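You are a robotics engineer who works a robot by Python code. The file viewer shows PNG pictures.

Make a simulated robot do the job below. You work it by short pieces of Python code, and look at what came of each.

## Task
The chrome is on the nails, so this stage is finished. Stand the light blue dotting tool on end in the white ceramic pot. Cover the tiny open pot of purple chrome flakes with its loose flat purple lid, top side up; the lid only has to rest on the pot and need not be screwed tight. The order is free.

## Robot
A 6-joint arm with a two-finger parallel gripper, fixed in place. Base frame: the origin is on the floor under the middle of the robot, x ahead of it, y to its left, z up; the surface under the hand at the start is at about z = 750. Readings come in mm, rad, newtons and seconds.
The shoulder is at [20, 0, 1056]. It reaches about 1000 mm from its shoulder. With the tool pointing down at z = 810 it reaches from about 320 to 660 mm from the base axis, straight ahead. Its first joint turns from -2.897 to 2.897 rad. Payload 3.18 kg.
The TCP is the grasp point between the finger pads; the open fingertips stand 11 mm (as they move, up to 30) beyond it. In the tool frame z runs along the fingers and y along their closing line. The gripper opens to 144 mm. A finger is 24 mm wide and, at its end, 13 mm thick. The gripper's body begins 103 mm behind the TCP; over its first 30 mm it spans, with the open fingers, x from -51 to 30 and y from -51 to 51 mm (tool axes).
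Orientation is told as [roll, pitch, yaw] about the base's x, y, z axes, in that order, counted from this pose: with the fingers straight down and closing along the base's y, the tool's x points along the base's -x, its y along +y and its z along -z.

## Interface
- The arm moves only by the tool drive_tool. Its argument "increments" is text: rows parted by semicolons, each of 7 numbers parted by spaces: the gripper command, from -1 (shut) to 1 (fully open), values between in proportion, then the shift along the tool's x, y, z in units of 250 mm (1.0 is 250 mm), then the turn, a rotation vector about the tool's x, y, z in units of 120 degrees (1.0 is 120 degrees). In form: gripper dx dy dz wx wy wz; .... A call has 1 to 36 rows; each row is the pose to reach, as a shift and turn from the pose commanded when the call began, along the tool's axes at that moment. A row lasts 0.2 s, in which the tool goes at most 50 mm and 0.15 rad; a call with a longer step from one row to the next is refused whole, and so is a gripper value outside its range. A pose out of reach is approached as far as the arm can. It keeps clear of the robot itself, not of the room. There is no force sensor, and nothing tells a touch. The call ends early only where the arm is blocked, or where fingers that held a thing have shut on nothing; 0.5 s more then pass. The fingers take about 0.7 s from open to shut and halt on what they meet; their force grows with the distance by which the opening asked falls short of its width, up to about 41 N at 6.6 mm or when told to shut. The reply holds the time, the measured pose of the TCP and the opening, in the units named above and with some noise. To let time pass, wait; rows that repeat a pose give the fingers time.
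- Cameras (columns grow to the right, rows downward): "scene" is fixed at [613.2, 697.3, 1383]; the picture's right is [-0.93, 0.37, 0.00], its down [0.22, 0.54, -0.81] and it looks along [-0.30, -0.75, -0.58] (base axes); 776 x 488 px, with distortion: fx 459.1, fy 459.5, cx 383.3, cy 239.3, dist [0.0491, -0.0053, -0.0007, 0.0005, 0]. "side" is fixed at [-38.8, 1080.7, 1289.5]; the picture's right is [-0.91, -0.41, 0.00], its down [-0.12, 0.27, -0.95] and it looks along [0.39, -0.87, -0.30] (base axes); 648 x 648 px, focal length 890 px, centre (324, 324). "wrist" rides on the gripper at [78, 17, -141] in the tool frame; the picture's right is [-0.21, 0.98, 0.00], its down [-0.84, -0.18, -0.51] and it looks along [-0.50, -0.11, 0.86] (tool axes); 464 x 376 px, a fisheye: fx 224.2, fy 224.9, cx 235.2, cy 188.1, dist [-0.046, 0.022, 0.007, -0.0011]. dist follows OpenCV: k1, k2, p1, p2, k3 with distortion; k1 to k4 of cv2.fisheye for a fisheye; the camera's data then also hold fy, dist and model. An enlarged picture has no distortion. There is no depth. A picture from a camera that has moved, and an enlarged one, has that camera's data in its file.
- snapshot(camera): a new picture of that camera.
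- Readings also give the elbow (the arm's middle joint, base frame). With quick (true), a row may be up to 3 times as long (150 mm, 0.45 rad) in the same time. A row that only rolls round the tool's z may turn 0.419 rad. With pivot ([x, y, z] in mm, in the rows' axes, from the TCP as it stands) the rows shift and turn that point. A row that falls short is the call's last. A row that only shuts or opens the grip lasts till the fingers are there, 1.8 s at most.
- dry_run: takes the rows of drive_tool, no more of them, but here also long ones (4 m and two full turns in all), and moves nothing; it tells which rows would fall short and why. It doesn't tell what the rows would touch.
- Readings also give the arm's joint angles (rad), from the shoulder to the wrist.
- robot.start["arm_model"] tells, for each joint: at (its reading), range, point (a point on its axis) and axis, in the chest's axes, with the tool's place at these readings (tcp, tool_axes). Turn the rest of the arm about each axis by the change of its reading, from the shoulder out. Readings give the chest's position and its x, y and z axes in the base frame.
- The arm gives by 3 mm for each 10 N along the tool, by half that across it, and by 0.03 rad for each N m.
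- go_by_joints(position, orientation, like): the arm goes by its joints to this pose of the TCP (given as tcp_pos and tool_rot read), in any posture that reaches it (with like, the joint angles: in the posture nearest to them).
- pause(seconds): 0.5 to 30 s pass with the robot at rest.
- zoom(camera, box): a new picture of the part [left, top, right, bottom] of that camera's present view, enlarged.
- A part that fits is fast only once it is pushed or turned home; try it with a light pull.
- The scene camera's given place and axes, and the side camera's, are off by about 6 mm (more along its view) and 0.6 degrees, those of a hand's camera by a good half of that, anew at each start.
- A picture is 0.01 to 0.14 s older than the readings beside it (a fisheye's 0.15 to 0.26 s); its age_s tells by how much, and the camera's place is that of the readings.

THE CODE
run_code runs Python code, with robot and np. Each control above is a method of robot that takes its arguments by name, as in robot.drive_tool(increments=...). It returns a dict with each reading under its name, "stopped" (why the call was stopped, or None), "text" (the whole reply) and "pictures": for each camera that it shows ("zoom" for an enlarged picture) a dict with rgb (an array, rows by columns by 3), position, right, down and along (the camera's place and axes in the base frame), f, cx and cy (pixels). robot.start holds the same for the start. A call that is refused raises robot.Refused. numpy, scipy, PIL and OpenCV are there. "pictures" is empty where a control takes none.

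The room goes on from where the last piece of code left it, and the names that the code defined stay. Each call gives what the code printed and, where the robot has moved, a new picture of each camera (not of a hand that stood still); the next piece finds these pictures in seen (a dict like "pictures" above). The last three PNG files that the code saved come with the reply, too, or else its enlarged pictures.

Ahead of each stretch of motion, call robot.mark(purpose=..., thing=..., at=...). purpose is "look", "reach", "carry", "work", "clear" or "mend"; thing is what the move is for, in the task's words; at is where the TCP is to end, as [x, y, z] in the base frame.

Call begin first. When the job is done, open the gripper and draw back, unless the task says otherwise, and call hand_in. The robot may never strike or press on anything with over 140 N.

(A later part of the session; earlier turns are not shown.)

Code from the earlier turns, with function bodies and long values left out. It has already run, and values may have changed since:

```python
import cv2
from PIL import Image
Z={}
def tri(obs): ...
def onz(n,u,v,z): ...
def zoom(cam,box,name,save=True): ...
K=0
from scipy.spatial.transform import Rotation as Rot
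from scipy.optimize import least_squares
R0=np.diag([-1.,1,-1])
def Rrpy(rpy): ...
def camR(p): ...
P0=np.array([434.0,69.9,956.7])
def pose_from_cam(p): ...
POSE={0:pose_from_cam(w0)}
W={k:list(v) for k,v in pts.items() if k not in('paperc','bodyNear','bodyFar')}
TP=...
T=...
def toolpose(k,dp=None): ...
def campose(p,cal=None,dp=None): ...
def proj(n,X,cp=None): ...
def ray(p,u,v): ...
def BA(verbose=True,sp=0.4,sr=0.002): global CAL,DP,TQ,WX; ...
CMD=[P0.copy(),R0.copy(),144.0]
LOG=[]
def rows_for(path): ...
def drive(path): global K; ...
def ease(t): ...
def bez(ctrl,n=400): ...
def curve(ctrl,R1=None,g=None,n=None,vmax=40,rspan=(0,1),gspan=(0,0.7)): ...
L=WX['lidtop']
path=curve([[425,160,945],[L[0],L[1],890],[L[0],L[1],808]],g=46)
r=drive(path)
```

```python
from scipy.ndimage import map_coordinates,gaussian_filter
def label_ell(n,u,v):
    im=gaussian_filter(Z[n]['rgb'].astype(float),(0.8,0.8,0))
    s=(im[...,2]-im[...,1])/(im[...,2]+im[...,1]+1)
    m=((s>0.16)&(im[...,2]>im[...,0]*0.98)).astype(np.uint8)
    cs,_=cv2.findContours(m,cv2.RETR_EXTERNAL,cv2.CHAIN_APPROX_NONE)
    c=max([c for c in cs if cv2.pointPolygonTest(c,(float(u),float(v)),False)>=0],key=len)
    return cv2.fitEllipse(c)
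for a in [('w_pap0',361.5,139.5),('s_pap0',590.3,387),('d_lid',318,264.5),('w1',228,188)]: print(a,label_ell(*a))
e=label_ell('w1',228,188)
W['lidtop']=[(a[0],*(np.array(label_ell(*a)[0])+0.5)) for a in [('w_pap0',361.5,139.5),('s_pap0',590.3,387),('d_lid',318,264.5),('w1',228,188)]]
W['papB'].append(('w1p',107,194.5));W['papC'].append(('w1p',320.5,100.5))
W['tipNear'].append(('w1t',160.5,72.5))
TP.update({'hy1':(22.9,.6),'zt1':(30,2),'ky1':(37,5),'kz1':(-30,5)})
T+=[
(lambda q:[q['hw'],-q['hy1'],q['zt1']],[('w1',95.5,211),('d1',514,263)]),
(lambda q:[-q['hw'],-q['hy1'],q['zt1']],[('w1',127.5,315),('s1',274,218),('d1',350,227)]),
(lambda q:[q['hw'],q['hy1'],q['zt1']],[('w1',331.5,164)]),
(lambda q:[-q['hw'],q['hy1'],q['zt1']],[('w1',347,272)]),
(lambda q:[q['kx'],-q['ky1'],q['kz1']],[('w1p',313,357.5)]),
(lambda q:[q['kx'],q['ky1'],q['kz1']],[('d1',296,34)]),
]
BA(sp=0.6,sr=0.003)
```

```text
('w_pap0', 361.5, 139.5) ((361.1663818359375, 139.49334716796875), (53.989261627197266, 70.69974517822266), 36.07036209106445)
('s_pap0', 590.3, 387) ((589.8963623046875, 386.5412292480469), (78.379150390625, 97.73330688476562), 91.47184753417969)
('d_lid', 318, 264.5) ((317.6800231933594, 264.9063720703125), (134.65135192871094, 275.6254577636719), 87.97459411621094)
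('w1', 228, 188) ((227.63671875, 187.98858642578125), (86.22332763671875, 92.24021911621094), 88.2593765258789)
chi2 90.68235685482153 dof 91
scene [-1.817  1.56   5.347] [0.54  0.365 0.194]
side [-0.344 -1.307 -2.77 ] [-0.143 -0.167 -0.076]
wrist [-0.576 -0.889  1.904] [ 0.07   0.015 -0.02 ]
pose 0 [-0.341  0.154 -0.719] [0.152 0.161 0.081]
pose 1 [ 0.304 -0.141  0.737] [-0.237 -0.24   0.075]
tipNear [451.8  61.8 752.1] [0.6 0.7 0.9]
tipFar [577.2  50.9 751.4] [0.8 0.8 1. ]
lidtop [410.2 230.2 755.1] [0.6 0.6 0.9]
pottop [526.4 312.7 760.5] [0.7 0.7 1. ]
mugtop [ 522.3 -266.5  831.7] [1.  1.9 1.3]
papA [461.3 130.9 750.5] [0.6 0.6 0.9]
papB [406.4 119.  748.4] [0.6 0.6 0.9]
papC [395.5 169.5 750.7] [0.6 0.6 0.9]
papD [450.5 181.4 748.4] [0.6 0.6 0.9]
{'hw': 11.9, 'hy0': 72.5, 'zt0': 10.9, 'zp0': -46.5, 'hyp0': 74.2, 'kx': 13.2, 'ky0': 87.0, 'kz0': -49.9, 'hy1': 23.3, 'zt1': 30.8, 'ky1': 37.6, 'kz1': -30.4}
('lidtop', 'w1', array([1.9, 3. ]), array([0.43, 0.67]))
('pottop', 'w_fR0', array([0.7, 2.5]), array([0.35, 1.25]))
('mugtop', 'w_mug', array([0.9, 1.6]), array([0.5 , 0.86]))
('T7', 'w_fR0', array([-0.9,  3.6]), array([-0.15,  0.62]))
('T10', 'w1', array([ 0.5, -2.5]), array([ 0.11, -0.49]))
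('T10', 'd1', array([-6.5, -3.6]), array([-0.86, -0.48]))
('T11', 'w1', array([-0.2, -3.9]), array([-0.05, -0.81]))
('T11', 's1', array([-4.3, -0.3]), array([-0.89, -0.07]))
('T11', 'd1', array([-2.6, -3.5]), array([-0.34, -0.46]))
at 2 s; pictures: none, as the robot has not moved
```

```python
for i in range(3):
    w=robot.snapshot(camera='wrist')['pictures']['wrist'];P,R=pose_from_cam(w);print(P,Rot.from_matrix(R@R0.T).as_rotvec().round(4).tolist(),w['age_s'])
for n in['w1','w1p']:
    P,R=pose_from_cam(Z[n]);print(n,P,Rot.from_matrix(R@R0.T).as_rotvec().round(4).tolist())
print(r['pictures'].keys())
zoom('wrist',[185,115,290,220],'w1b',False);print(label_ell('w1b',228,188))
AM=robot.start['arm_model']
def FK(q,all=False):
    Rr=np.eye(3);t=np.zeros(3);js=[]
    for i in range(7):
        a=np.array(AM['axis'][i]);p=np.array(AM['point'][i]);js.append(Rr@p+t)
        if np.linalg.norm(a)<.5: continue
        Ri=Rot.from_rotvec(a/np.linalg.norm(a)*(q[i]-AM['at'][i])).as_matrix()
        t=t+Rr@(p-Ri@p);Rr=Rr@Ri
    c=np.array([0.8,0.5,1055.8])
    o=(Rr@np.array(AM['tcp'])+t+c,Rr@np.array(AM['tool_axes']).T)
    return o+(np.array(js)+c,) if all else o
for q in[robot.start['joint angles'],r['joint angles']]:
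    P,R=FK(q);print(P,Rot.from_matrix(R@R0.T).as_rotvec().round(4).tolist())
```

```text
[410.642 229.159 807.224] [-0.0048, -0.0018, -0.0009] 0.255
[410.642 229.159 807.224] [-0.0048, -0.0018, -0.0009] 0.255
[410.642 229.159 807.224] [-0.0048, -0.0018, -0.0009] 0.255
w1 [410.642 229.159 807.224] [-0.0048, -0.0018, -0.0009]
w1p [410.642 229.159 807.224] [-0.0048, -0.0018, -0.0009]
dict_keys([])
w1b (464, 464, 3) 929.8 221.1 325.2
((227.636962890625, 187.97801208496094), (86.23735046386719, 92.3468246459961), 88.76214599609375)
[433.227  70.483 956.051] [-0.0001, 0.0004, -0.0009]
[410.149 229.737 807.427] [-0.003, -0.0013, -0.0007]
at 2 s; pictures: 037_zoom.png
```

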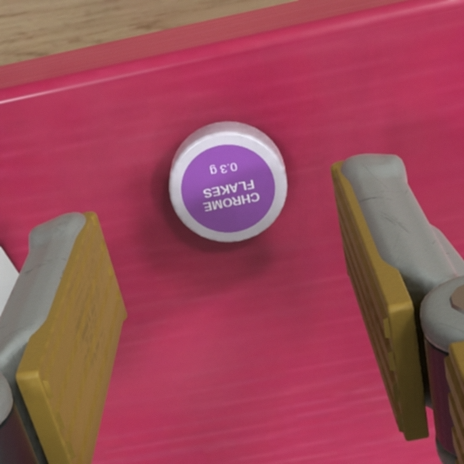

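```python
BA(sp=1.5,sr=0.006)
P,R=toolpose(1)
for n in['lidtop','papB','papD']: print(n,R.T@(WX[n]-P), WX[n]-P)
print('tip centre',P+R@[0,0,TQ['zt1']])
print(tri([('w1',95.5,211),('d1',514,263)]),tri([('w1',127.5,315),('s1',274,218),('d1',350,227)]))
def overlay(n,circles,name=None,scale=1,extra=[]):
    im=cv2.resize(Z[n]['rgb'],None,fx=scale,fy=scale,interpolation=cv2.INTER_CUBIC).copy()
    t=np.linspace(0,2*np.pi,60,endpoint=False)
    for c,rad,col in circles:
        X=np.array(c)+rad*np.c_[np.cos(t),np.sin(t),0*t]
        for u,v in proj(n,X)*scale: cv2.circle(im,(int(u),int(v)),1,col,-1)
    for X in extra:
        u,v=proj(n,X)*scale;cv2.circle(im,(int(u),int(v)),3,(0,255,255),-1)
    Image.fromarray(im).save((name or n+'_o')+'.png')
L=WX['lidtop']
tips=[P+R@[a*12,b*TQ['hy1'],TQ['zt1']] for a in(-1,1) for b in(-1,1)]
for n,s in[('d_lid',1),('w1',2),('d1',1)]:
    overlay(n,[(L-[0,0,.6],13.1,(0,255,0)),(L-[0,0,7.6],13.1,(255,255,0))],scale=s,extra=tips if n!='d_lid' else [])
```

```text
chi2 79.36666504321057 dof 91
scene [-1.691  1.323  8.749] [0.499 0.346 0.165]
side [ 0.466 -1.35   2.504] [-0.164 -0.219 -0.022]
wrist [-0.664 -0.937  2.541] [0.06  0.043 0.003]
pose 0 [-0.357  0.559 -1.091] [0.205 0.133 0.129]
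pose 1 [ 0.209 -0.09   1.33 ] [-0.272 -0.519  0.077]
tipNear [451.8  62.5 752.9] [1.2 1.3 1.4]
tipFar [576.6  51.8 752.2] [1.4 1.4 1.5]
lidtop [410.3 230.2 756. ] [1.1 1.1 1.3]
pottop [525.9 312.3 761.4] [1.3 1.3 1.4]
mugtop [ 522.1 -264.1  831.9] [1.7 2.4 1.8]
papA [461.2 131.4 751.3] [1.2 1.2 1.4]
papB [406.6 119.5 749.2] [1.2 1.2 1.4]
papC [395.8 169.7 751.5] [1.2 1.1 1.4]
papD [450.4 181.6 749.3] [1.2 1.2 1.4]
{'hw': 11.8, 'hy0': 72.3, 'zt0': 10.8, 'zp0': -46.2, 'hyp0': 74.0, 'kx': 13.2, 'ky0': 86.6, 'kz0': -49.7, 'hy1': 23.2, 'zt1': 30.7, 'ky1': 37.5, 'kz1': -30.5}
('lidtop', 'w1', array([1.7, 2.9]), array([0.36, 0.63]))
('pottop', 'w_fR0', array([0.6, 2.4]), array([0.29, 1.23]))
('mugtop', 'w_mug', array([0.8, 1.7]), array([0.41, 0.95]))
('T7', 'w_fR0', array([-0.7,  3.4]), array([-0.13,  0.58]))
('T10', 'w1', array([ 0.4, -2.4]), array([ 0.08, -0.47]))
('T10', 'd1', array([-6.5, -3.2]), array([-0.85, -0.42]))
('T11', 'w1', array([-0.3, -3.8]), array([-0.07, -0.8 ]))
('T11', 's1', array([-4.1, -0.3]), array([-0.83, -0.07]))
('T11', 'd1', array([-2.6, -3.8]), array([-0.35, -0.5 ]))
lidtop [ 1.1    1.62  52.536] [ -0.528   1.121 -52.558]
papB [   4.936 -109.049   60.345] [  -4.238 -109.619  -59.357]
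papD [-38.856 -46.915  60.17 ] [ 39.527 -47.466 -59.295]
tip centre [411.185 228.778 777.851]
(array([399.3, 205.1, 777.5]), [0.7, 0.7]) (array([422.8, 205.9, 778.4]), [1.0, 0.5, 0.6])
at 2 s; pictures: d_lid_o.png, w1_o.png, d1_o.png
```

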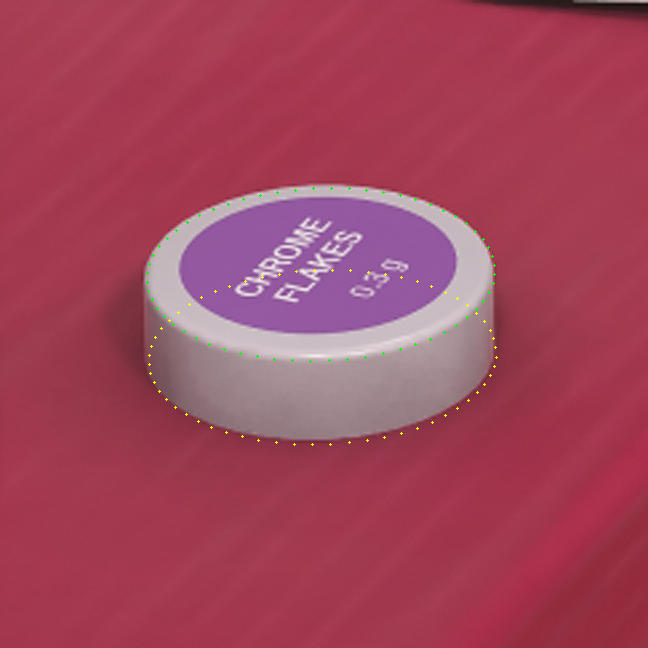

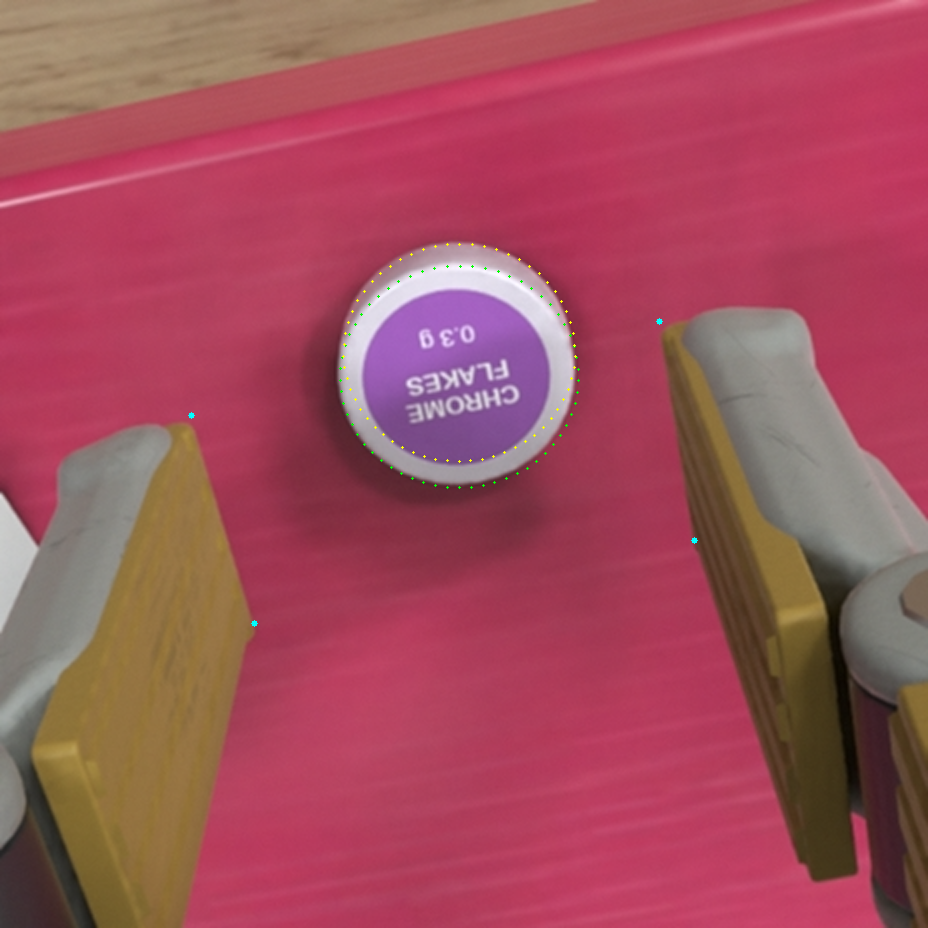

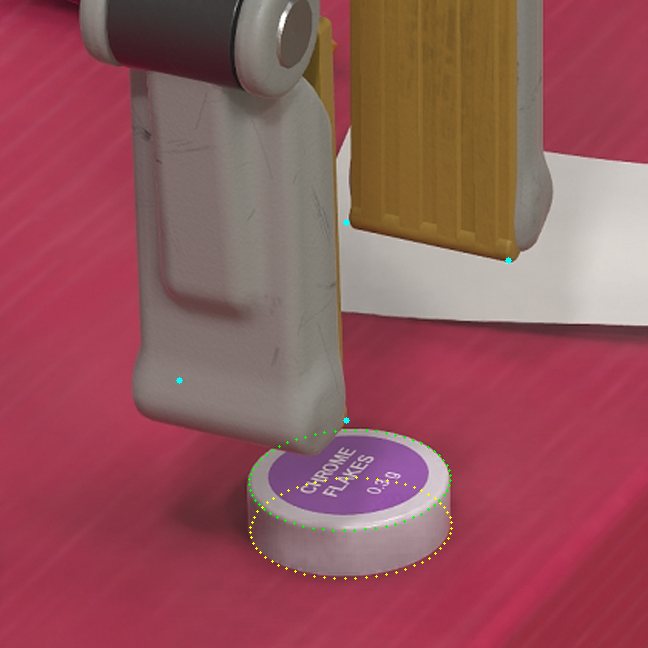

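```python
G=CMD[0]+[-0.7,1.3,-27.5]
robot.mark(purpose='reach',thing='flat purple lid',at=G.tolist())
r=drive(curve([G],g=46,n=4))
zoom('wrist',[185,115,290,220],'w2')
zoom('side',[245,472,305,532],'d2')
zoom('scene',[365,345,420,395],'s2')
print(label_ell('w2',232,240))
```

```text
K 2 stopped None
time: 3.8
tcp_pos: [409.0, 230.7, 780.3]
tool_rot: [0.0, -0.003, -0.002]
gripper_width: 45.8
joint angles: [-0.536, 0.682, 0.0, 2.032, -0.007, 0.424, 0.545]
elbow: [258.2, 141.6, 1337.9]
joints allow a turn about the tool's z of: [2.443, -3.491]
chest position: [0.8, 0.5, 1055.8]
chest axes: [[1.0, 0.0, 0.0], [0.0, 1.0, 0.0], [0.0, 0.0, 1.0]]
cmd [410.419 230.653 780.5  ] [0. 0. 0.] campose [410.786 230.304 781.662] [-0.0025, -0.0028, -0.0006]
w2 (464, 464, 3) 929.8 221.1 325.2
d2 (648, 648, 3) 9614.0 853.2 -1598.4
s2 (487, 776, 3) 4523.2 297.6 -1038.0
((222.12979125976562, 253.3629913330078), (94.22981262207031, 104.81358337402344), 89.8960952758789)
at 4 s; pictures: scene, wrist, side, w2.png, d2.png, s2.png
```

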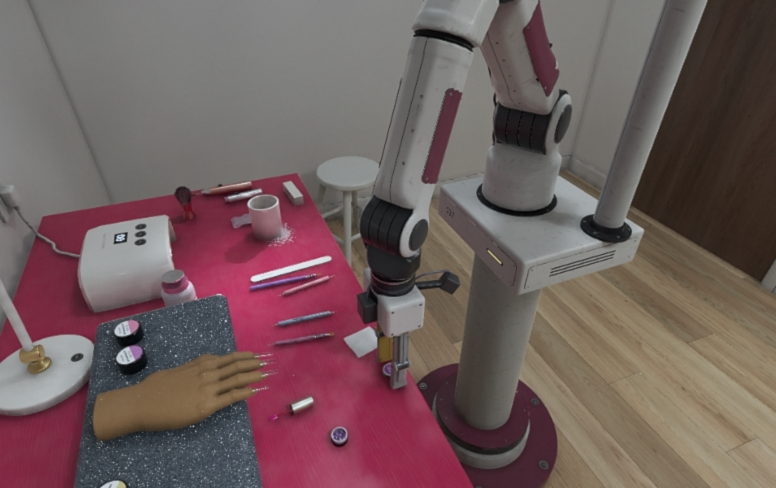

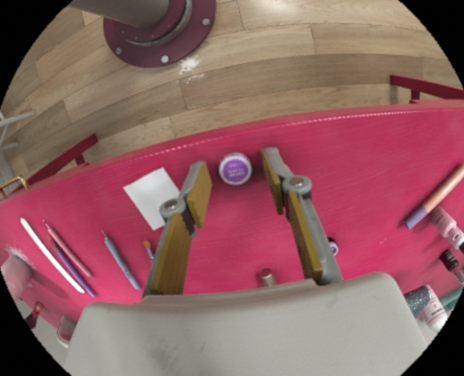

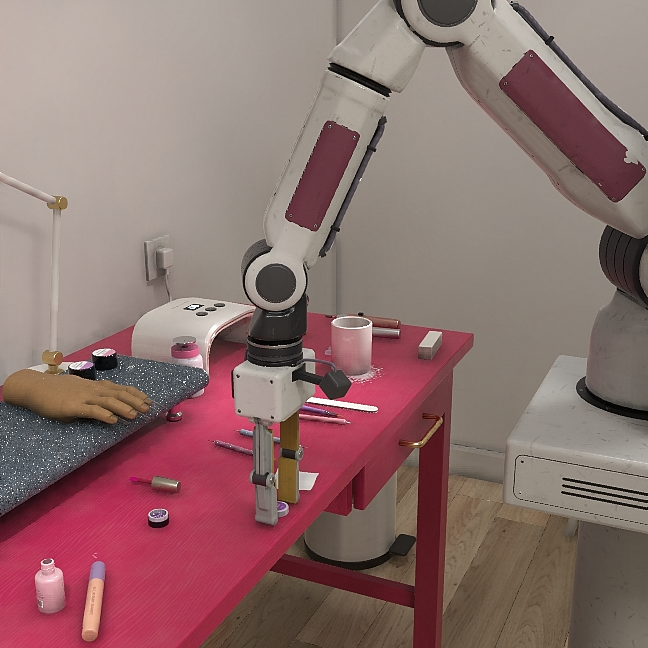

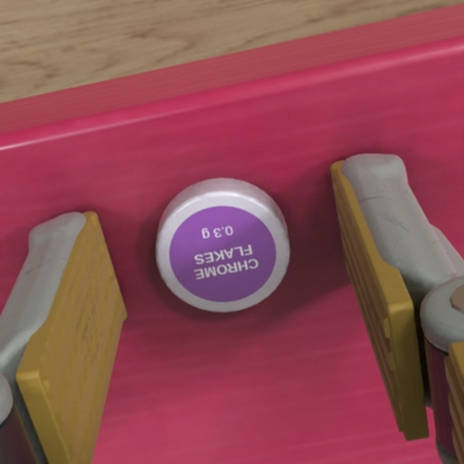

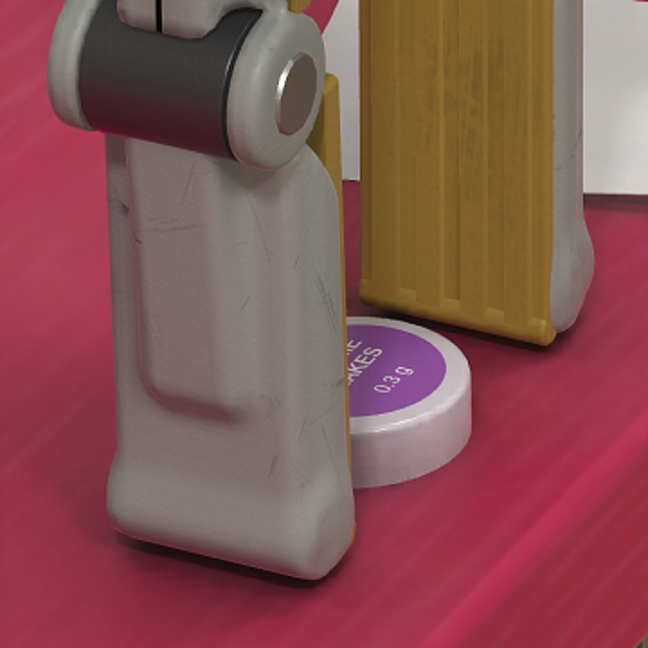

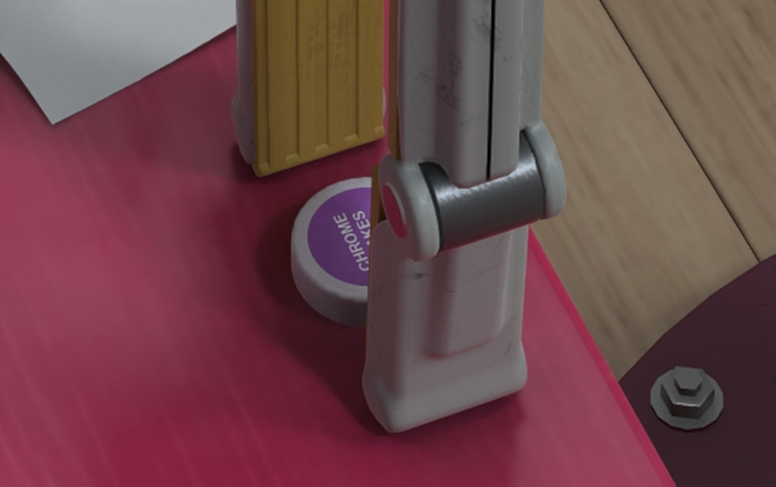

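```python
W['lidtop'].append(('w2',222.6,253.9))
T[10][1].extend([('w2',95.5,211),('d2',549,347)])
T[11][1].extend([('w2',127.5,315),('d2',359,302),('s2',257,178)])
T[15][1].append(('d2',298,94))
BA(sp=1.0,sr=0.004)
for k in(1,2):
    P,R=toolpose(k);print(k,'lid in tool',R.T@(WX['lidtop']-P),'tip centre',P+R@[0,0,TQ['zt1']])
print(tri([('d2',359,302),('s2',257,178)]),tri([('s1',274,218),('d1',350,227)]),tri(W['lidtop'][1:3]))
```

```text
chi2 91.92010642555101 dof 105
scene [-2.093  1.2    8.264] [0.506 0.356 0.191]
side [-0.275 -1.468  2.083] [-0.154 -0.187 -0.001]
wrist [-0.615 -1.015  2.368] [0.042 0.03  0.007]
pose 0 [-0.144  0.391 -0.824] [0.192 0.123 0.103]
pose 1 [ 0.682 -0.274  1.349] [-0.269 -0.35   0.094]
pose 2 [-0.669  0.073 -0.44 ] [ 0.017  0.007 -0.039]
tipNear [452.   62.3 753. ] [0.7 0.8 1. ]
tipFar [576.9  51.5 752.4] [0.9 1.  1.1]
lidtop [410.6 230.  756.1] [0.6 0.6 0.9]
pottop [526.3 312.2 761.6] [0.8 0.8 1.1]
mugtop [ 522.2 -264.8  832. ] [1.2 2.  1.4]
papA [461.5 131.2 751.5] [0.7 0.7 1. ]
papB [406.9 119.3 749.3] [0.7 0.7 1. ]
papC [396.  169.6 751.6] [0.7 0.7 1. ]
papD [450.7 181.4 749.4] [0.7 0.7 1. ]
{'hw': 11.9, 'hy0': 72.4, 'zt0': 10.9, 'zp0': -46.2, 'hyp0': 74.1, 'kx': 13.2, 'ky0': 86.7, 'kz0': -49.8, 'hy1': 23.2, 'zt1': 30.6, 'ky1': 37.4, 'kz1': -30.5}
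('lidtop', 'w1', array([1.7, 3.1]), array([0.37, 0.69]))
('pottop', 'w_fR0', array([0.7, 2.4]), array([0.34, 1.23]))
('mugtop', 'w_mug', array([0.9, 1.6]), array([0.47, 0.9 ]))
('T7', 'w_fR0', array([-0.8,  3.5]), array([-0.14,  0.6 ]))
('T10', 'd1', array([-6.3, -3.8]), array([-0.82, -0.5 ]))
('T11', 'w1', array([-0.5, -3.2]), array([-0.1 , -0.66]))
('T11', 's1', array([-4.7, -0.3]), array([-0.96, -0.07]))
('T11', 'd1', array([-3. , -3.9]), array([-0.4 , -0.52]))
('T11', 'w2', array([-0.5, -3.2]), array([-0.1 , -0.66]))
1 lid in tool [ 1.114  1.637 52.452] tip centre [411.567 228.597 778.011]
2 lid in tool [-0.442 -0.295 25.123] tip centre [410.199 230.31  750.658]
(array([422.1, 207. , 750.7]), [0.0, 0.0]) (array([422.7, 205.9, 778.3]), [0.1, 0.1]) (array([410.8, 230.2, 756.3]), [0.0, 0.0])
at 4 s; pictures: none, as the robot has not moved
```

```python
r=drive([(CMD[0].copy(),CMD[1],21.5)])
zoom('wrist',[195,130,275,210],'w3')
zoom('side',[245,472,305,532],'d3')
zoom('scene',[365,345,420,395],'s3')
print(label_ell('w3',232,240))
```

```text
K 3 stopped None
time: 5.4
tcp_pos: [408.9, 230.6, 780.0]
tool_rot: [0.0, -0.002, -0.002]
gripper_width: 27.8
joint angles: [-0.536, 0.684, 0.0, 2.033, -0.007, 0.424, 0.545]
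elbow: [258.2, 141.6, 1337.9]
joints allow a turn about the tool's z of: [2.443, -3.491]
chest position: [0.8, 0.5, 1055.8]
chest axes: [[1.0, 0.0, 0.0], [0.0, 1.0, 0.0], [0.0, 0.0, 1.0]]
cmd [410.419 230.653 780.5  ] [0. 0. 0.] campose [410.664 230.287 781.352] [-0.0026, -0.0027, -0.0007]
w3 (464, 464, 3) 1252.1 232.9 338.1
d3 (648, 648, 3) 9614.0 853.2 -1598.4
s3 (487, 776, 3) 4523.2 297.6 -1038.0
((237.88795471191406, 247.53550720214844), (128.3009033203125, 142.16587829589844), 87.31147003173828)
at 5 s; pictures: scene, wrist, side, w3.png, d3.png, s3.png
```

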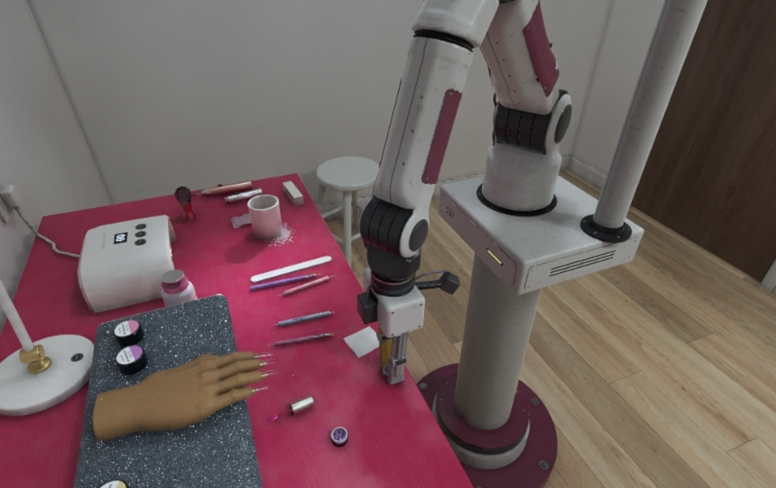

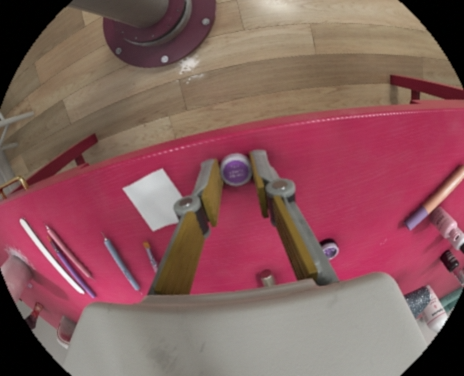

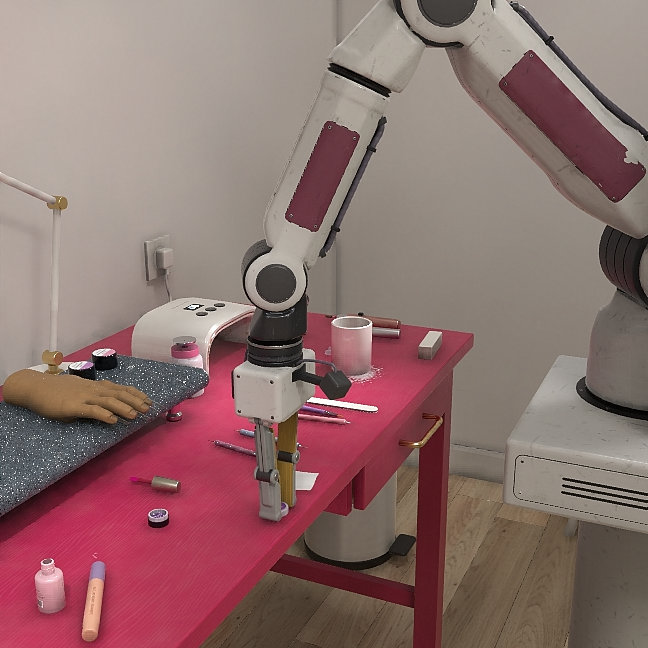

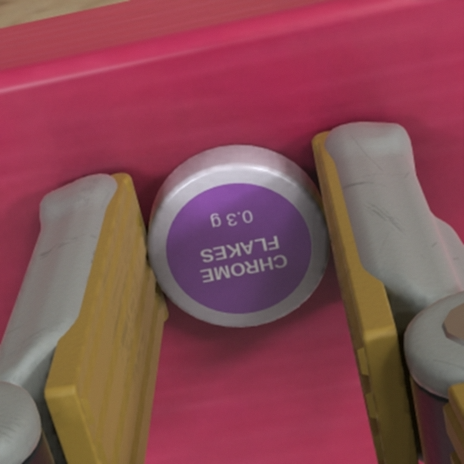

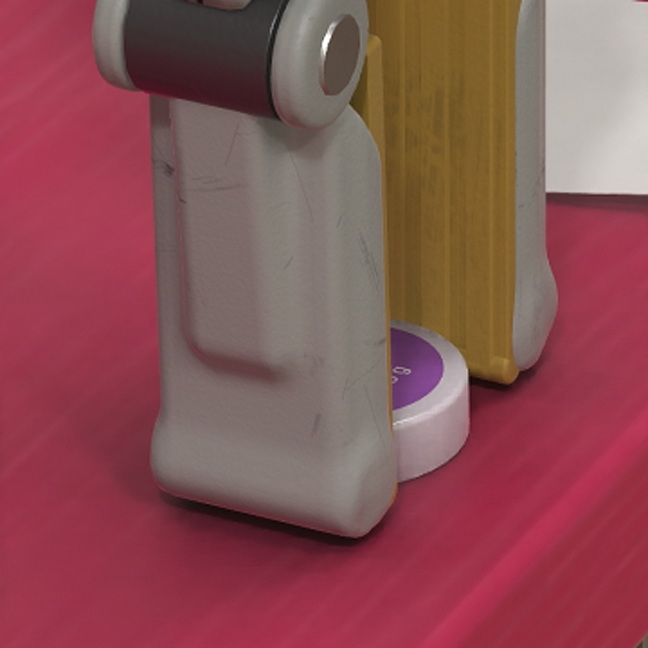

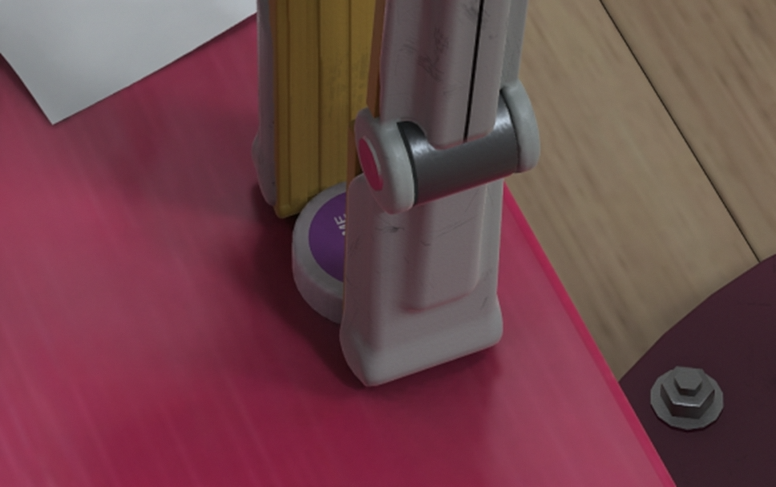

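```python
print(tri(W['pottop'][1:]))
PT=tri(W['pottop'][1:])[0]
for n,s in[('d_pot',1),('s_pot',1),('w_fR0',3)]:
    overlay(n,[(PT,11.4,(0,255,0)),(PT-[0,0,5.3],11.4,(0,255,255)),(PT-[0,0,5.3],12.5,(255,255,0)),(PT-[0,0,13.3],12.5,(255,255,0))],scale=s)
Image.open('w_fR0_o.png').crop((540,200,940,550)).resize((800,700)).save('w_fR0_o.png')
```

```text
(array([526.4, 312.2, 761.7]), [0.0, 0.0])
at 5 s; pictures: d_pot_o.png, s_pot_o.png, w_fR0_o.png
```

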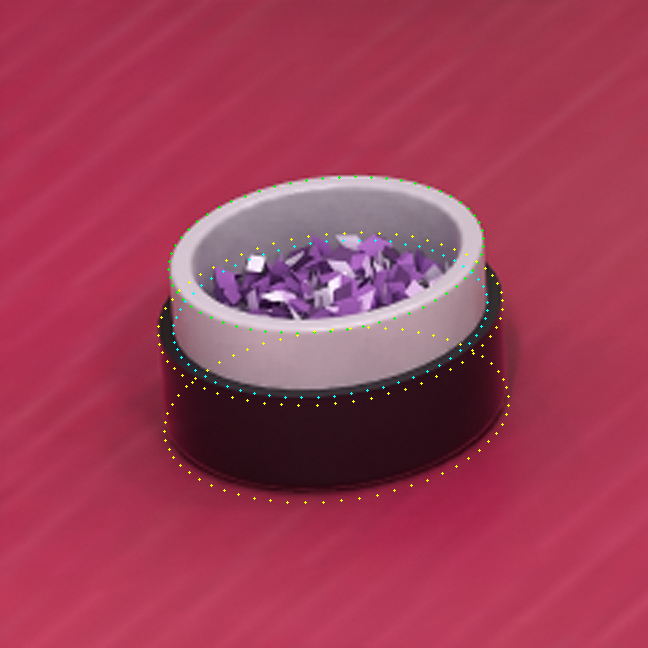

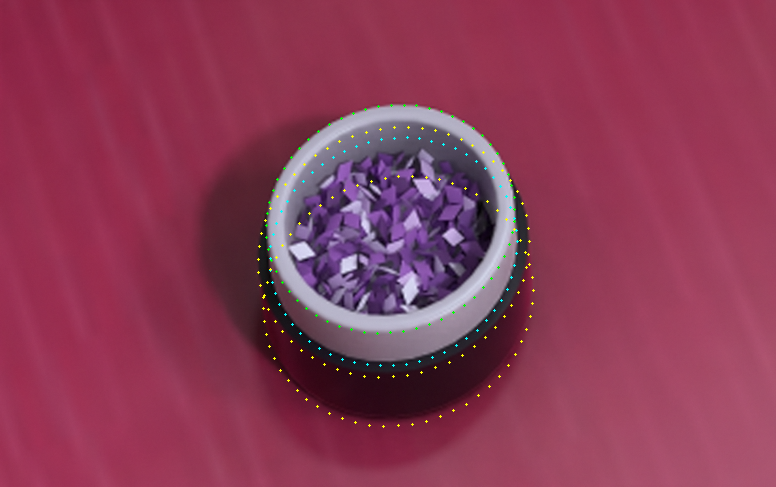

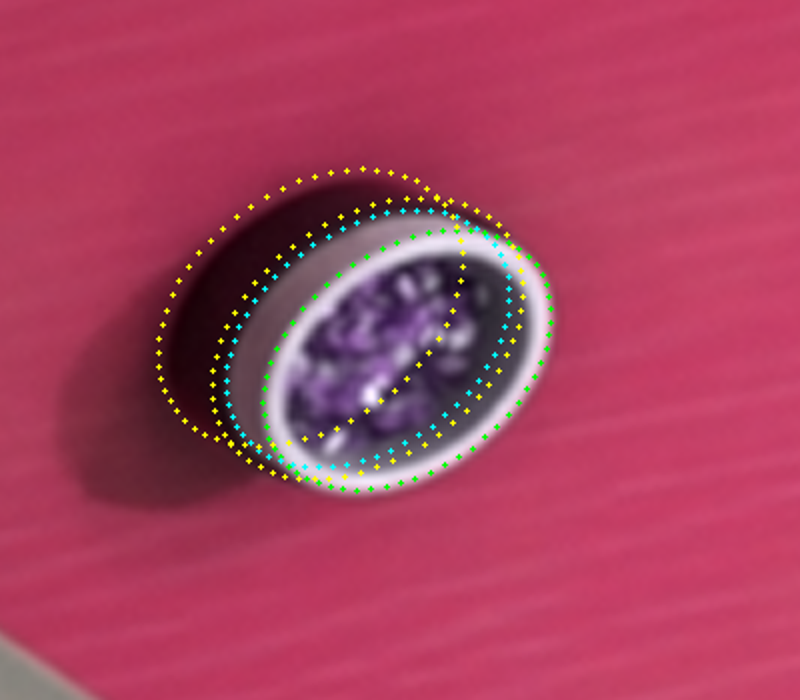

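```python
W['pottop'][0]=('w_fR0',247.5,126.6)
c=CMD[0].copy();H=np.array([526.0,312.8,801.0])
robot.mark(purpose='carry',thing='flat purple lid',at=[526.0,312.8,789.0])
r=drive(curve([c+[0,0,55],H+[0,0,45],H],n=9))
zoom('wrist',[195,125,275,205],'w4')
zoom('side',[133,485,183,535],'d4')
zoom('scene',[322,412,358,450],'s4')
print(label_ell('w4',232,270))
```

```text
K 4 stopped None
time: 7.7
tcp_pos: [525.8, 312.3, 799.2]
tool_rot: [0.0, -0.003, -0.002]
gripper_width: 27.8
joint angles: [-0.557, 0.883, 0.0, 1.47, -0.003, 0.787, 0.56]
elbow: [301.4, 174.9, 1280.0]
joints allow a turn about the tool's z of: [2.443, -3.491]
chest position: [0.8, 0.5, 1055.8]
chest axes: [[1.0, 0.0, 0.0], [0.0, 1.0, 0.0], [0.0, 0.0, 1.0]]
cmd [526.  312.8 801. ] [0. 0. 0.] campose [526.539 312.779 800.071] [-0.0012, -0.0032, -0.0006]
w4 (464, 464, 3) 1246.2 233.3 366.9
d4 (648, 648, 3) 11536.8 2475.4 -2086.6
s4 (487, 776, 3) 6011.2 951.2 -2244.9
((238.2917022705078, 276.7550048828125), (127.67425537109375, 141.9373016357422), 88.58814239501953)
at 8 s; pictures: scene, wrist, side, w4.png, d4.png, s4.png
```

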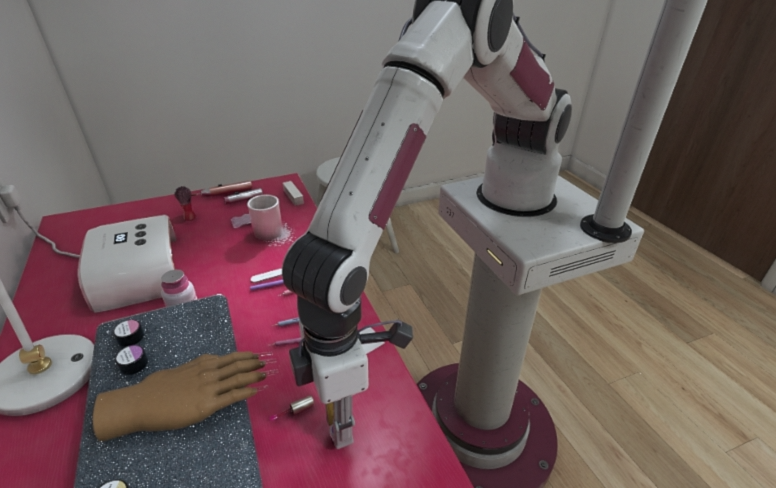

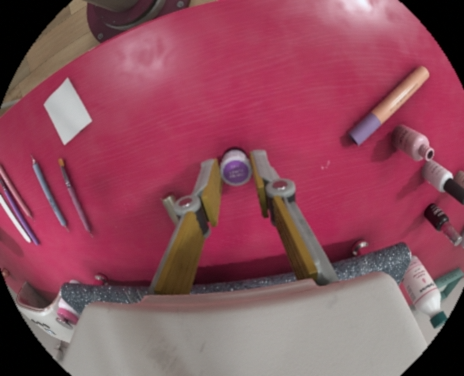

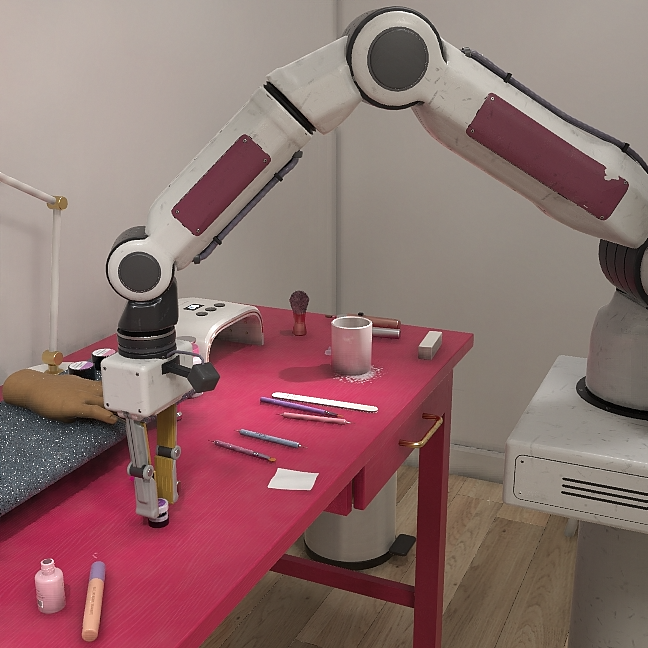

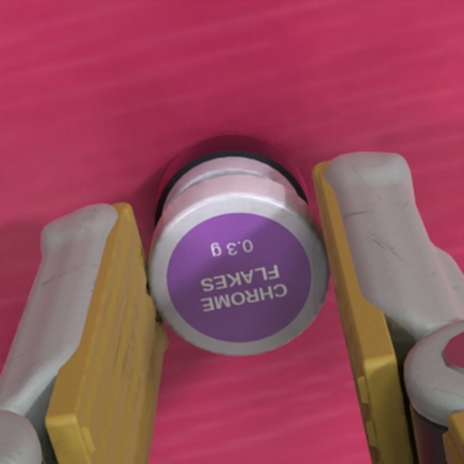

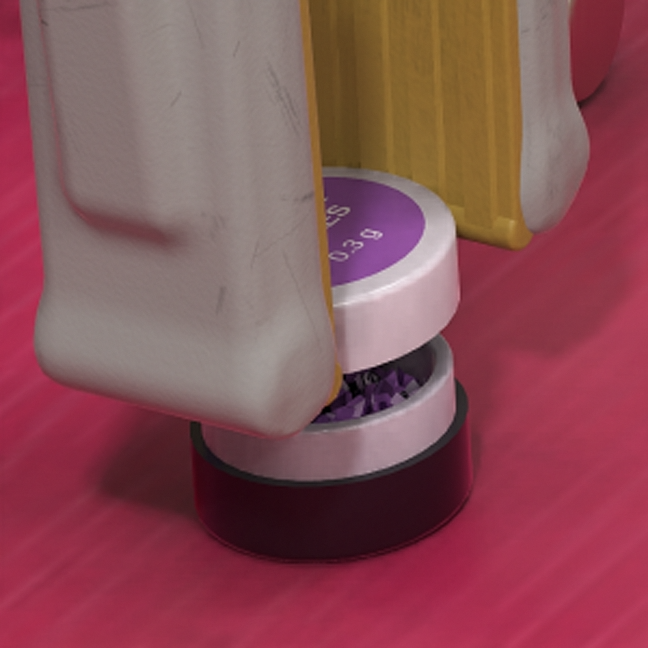

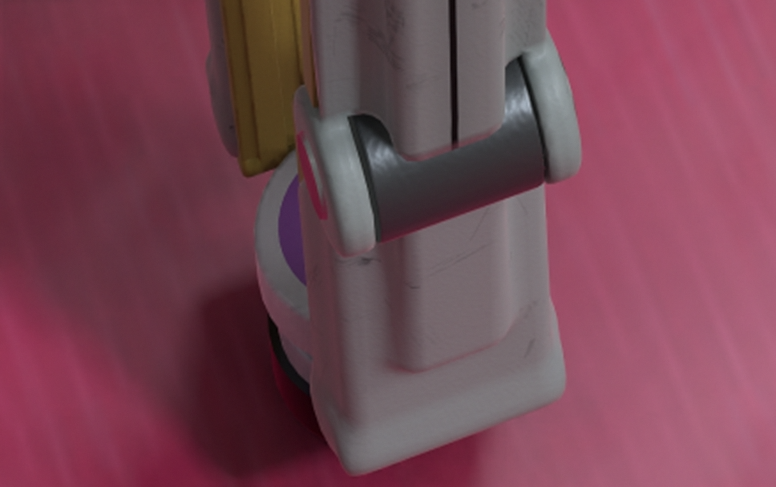

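```python
def circ(c,rad,t): return np.array(c)+rad*np.c_[np.cos(t),np.sin(t),0*t]
def edge_pts(n,c,rad,dr=1.5,sign=1,thr=12,test=None,ts=None):
    im=gaussian_filter(Z[n]['rgb'].astype(float),(1,1,0));g=im[...,1]
    ts=np.linspace(0,2*np.pi,120,endpoint=False) if ts is None else ts;out=[]
    rr=np.linspace(rad-dr,rad+dr,61)
    for t in ts:
        X=np.array(c)+rr[:,None]*np.array([np.cos(t),np.sin(t),0]);uv=proj(n,X)
        col=np.stack([map_coordinates(im[...,j],[uv[:,1]-.5,uv[:,0]-.5],order=1) for j in range(3)],-1)
        d=sign*np.gradient(gaussian_filter(col[:,1],2));i=np.argmax(d)
        if i<8 or i>52: continue
        if sign*(col[i+8,1]-col[i-8,1])<thr: continue
        if test and not test(col[i-8],col[i+8]): continue
        out.append(uv[i])
    return np.array(out)
def backz(n,uv,z):
    p=Z[n];o,R=campose(p);d=np.c_[(uv[:,0]-p['cx'])/p['f'],(uv[:,1]-p['cy'])/p['f'],np.ones(len(uv))]@R.T
    return o+d*((z-o[2])/d[:,2])[:,None]
def fitc(E,c0,rad,free_r=False):
    def f(x): return np.concatenate([np.linalg.norm(backz(n,uv,x[2])[:,:2]-x[:2],axis=1)-(x[3] if free_r else rad) for n,uv in E.items()])
    s=least_squares(f,list(c0)+([rad] if free_r else []),loss='cauchy',f_scale=.1);return s.x,np.median(np.abs(s.fun)),{n:len(v) for n,v in E.items()}
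purp=lambda a,b:(a[2]-a[1])/(a[2]+a[1])>0.16 and a[2]>a[0]
x=fitc({n:edge_pts(n,WX['lidtop'],10.4,test=purp) for n in['d_lid','s_lid']},WX['lidtop'],10.4,True);print('lid at start',x);RL=x[0][3]
x=fitc({n:edge_pts(n,PT,11.4,sign=-1,test=lambda a,b:b[0]>1.8*b[1]) for n in['d_pot','s_pot']},PT,11.4,True);print('pot outer',x)
x=fitc({n:edge_pts(n,PT,9.8,dr=1,sign=1) for n in['d_pot','s_pot']},PT,9.8,True);print('pot inner',x);PC=x[0][:3]
c=PT+[0,0,13.5]
for it in range(2):
    E={n:edge_pts(n,c,RL,dr=2,test=purp) for n in['d4','s4']};x=fitc(E,c,RL);c=x[0];print('lid now',x)
print('offset',PC-c)
for n,s in[('d4',1.4),('s4',1.4),('w4',2)]:
    overlay(n,[(c,RL,(0,255,0)),(c-[0,0,7.2],13.1,(255,255,0)),(PC,11.4,(0,255,255)),(PC-[0,0,4.8],12.5,(0,255,255))],scale=s)
```

```text
lid at start (array([410.858, 230.153, 756.313,  10.431]), np.float64(0.019404704976556886), {'d_lid': 120, 's_lid': 120})
pot outer (array([526.366, 312.225, 761.842,  11.31 ]), np.float64(0.021856888740694913), {'d_pot': 73, 's_pot': 57})
pot inner (array([526.368, 312.199, 761.811,   9.738]), np.float64(0.030136077724426613), {'d_pot': 116, 's_pot': 119})
lid now (array([526.432, 313.589, 776.4  ]), np.float64(0.020687894921417538), {'d4': 47, 's4': 24})
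lid now (array([526.434, 313.585, 776.394]), np.float64(0.0024005848109673877), {'d4': 43, 's4': 24})
offset [ -0.066  -1.386 -14.584]
at 8 s; pictures: d4_o.png, s4_o.png, w4_o.png
```

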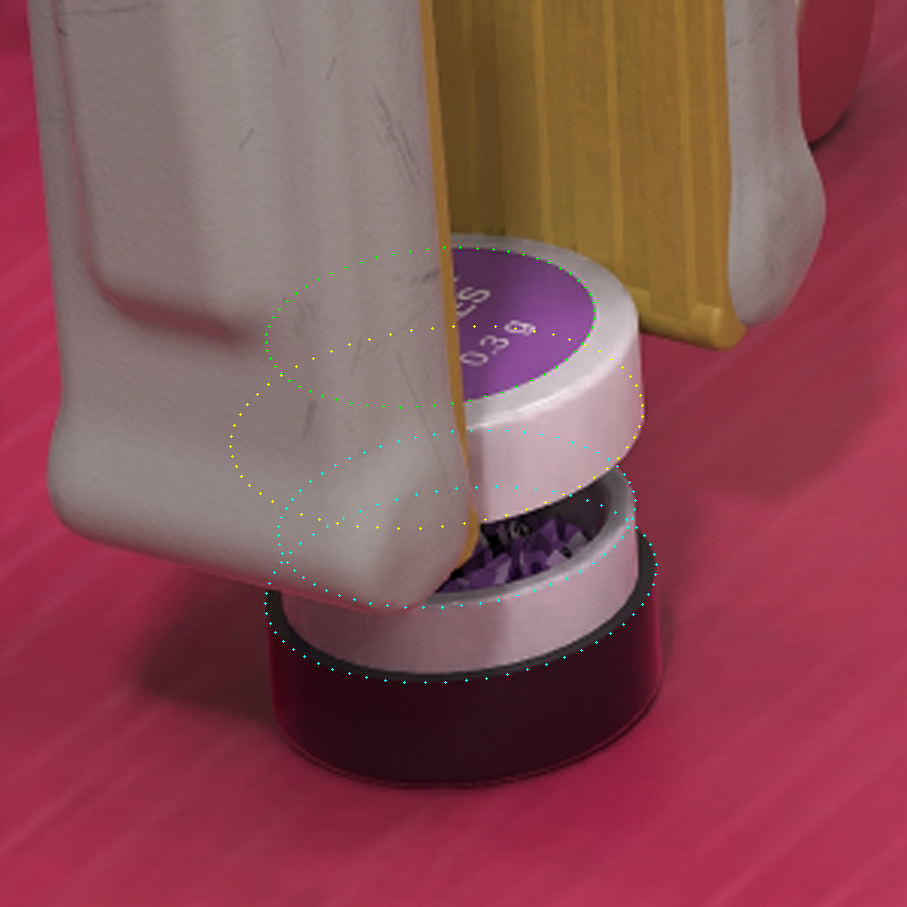

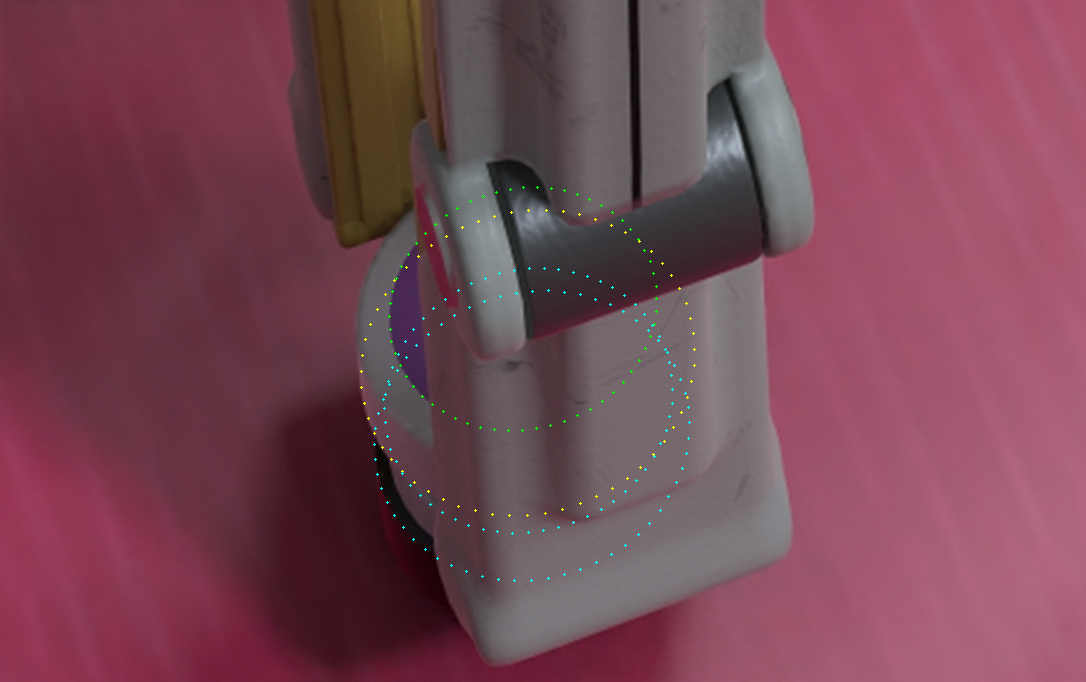

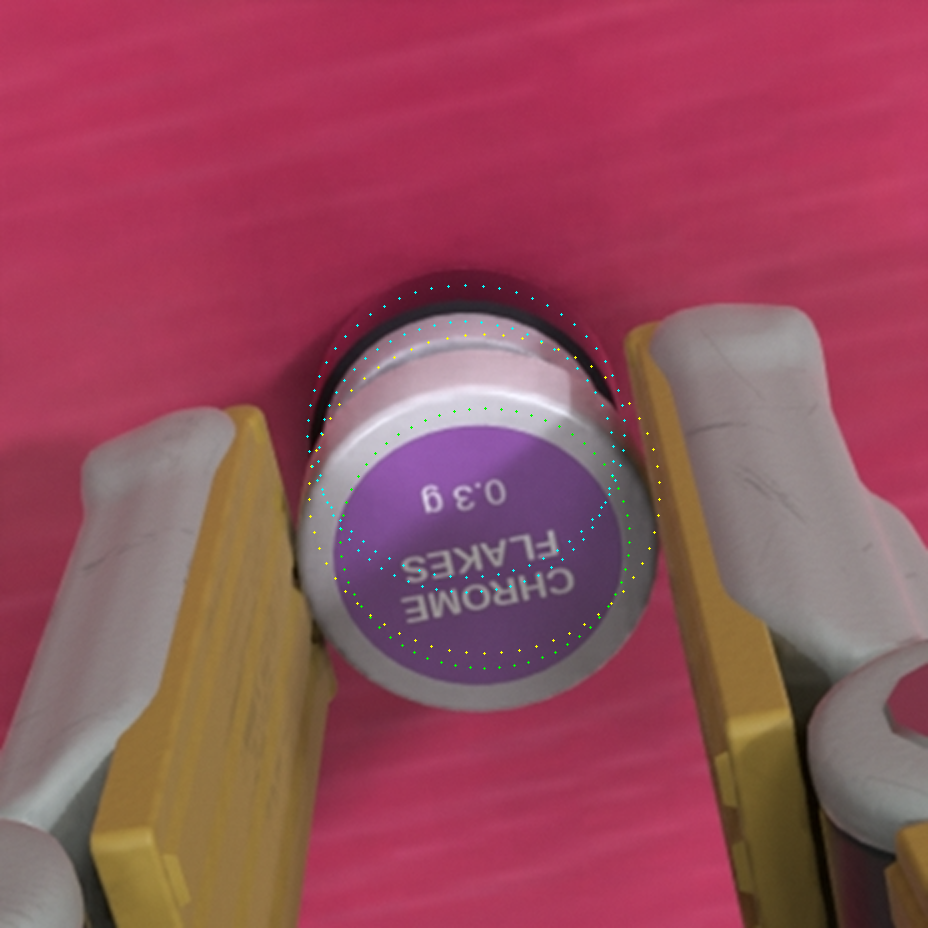

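```python
def lidfit(c):
    zoom('side',[133,488,183,538],'d%d'%K);zoom('scene',[322,412,358,450],'s%d'%K)
    for it in range(3):
        E={n:edge_pts(n,c,RL,dr=2,test=purp) for n in['d%d'%K,'s%d'%K]};x=fitc(E,c,RL);c=x[0]
    print('lid now',x,'offset to pot',PC-c);return c
r=drive(curve([CMD[0]+[-0.05,-1.4,-5.6]],n=2))
c=lidfit(c+[0,-1.4,-5.6])
```

```text
K 5 stopped None
time: 8.5
tcp_pos: [524.9, 310.9, 795.1]
tool_rot: [0.0, -0.003, 0.0]
gripper_width: 27.8
joint angles: [-0.555, 0.892, 0.0, 1.471, -0.003, 0.778, 0.559]
elbow: [300.4, 176.9, 1274.8]
joints allow a turn about the tool's z of: [2.443, -3.491]
chest position: [0.8, 0.5, 1055.8]
chest axes: [[1.0, 0.0, 0.0], [0.0, 1.0, 0.0], [0.0, 0.0, 1.0]]
cmd [525.95 311.4  795.4 ] [0. 0. 0.] campose [526.677 312.293 795.935] [-0.0016, -0.0026, 0.0003]
d5 (648, 648, 3) 11536.8 2475.4 -2125.4
s5 (487, 776, 3) 6011.2 951.2 -2244.9
lid now (array([526.771, 312.349, 771.646]), np.float64(0.0007344533012636489), {'d5': 44, 's5': 24}) offset to pot [-0.403 -0.15  -9.835]
at 9 s; pictures: scene, wrist, side, d5.png, s5.png
```

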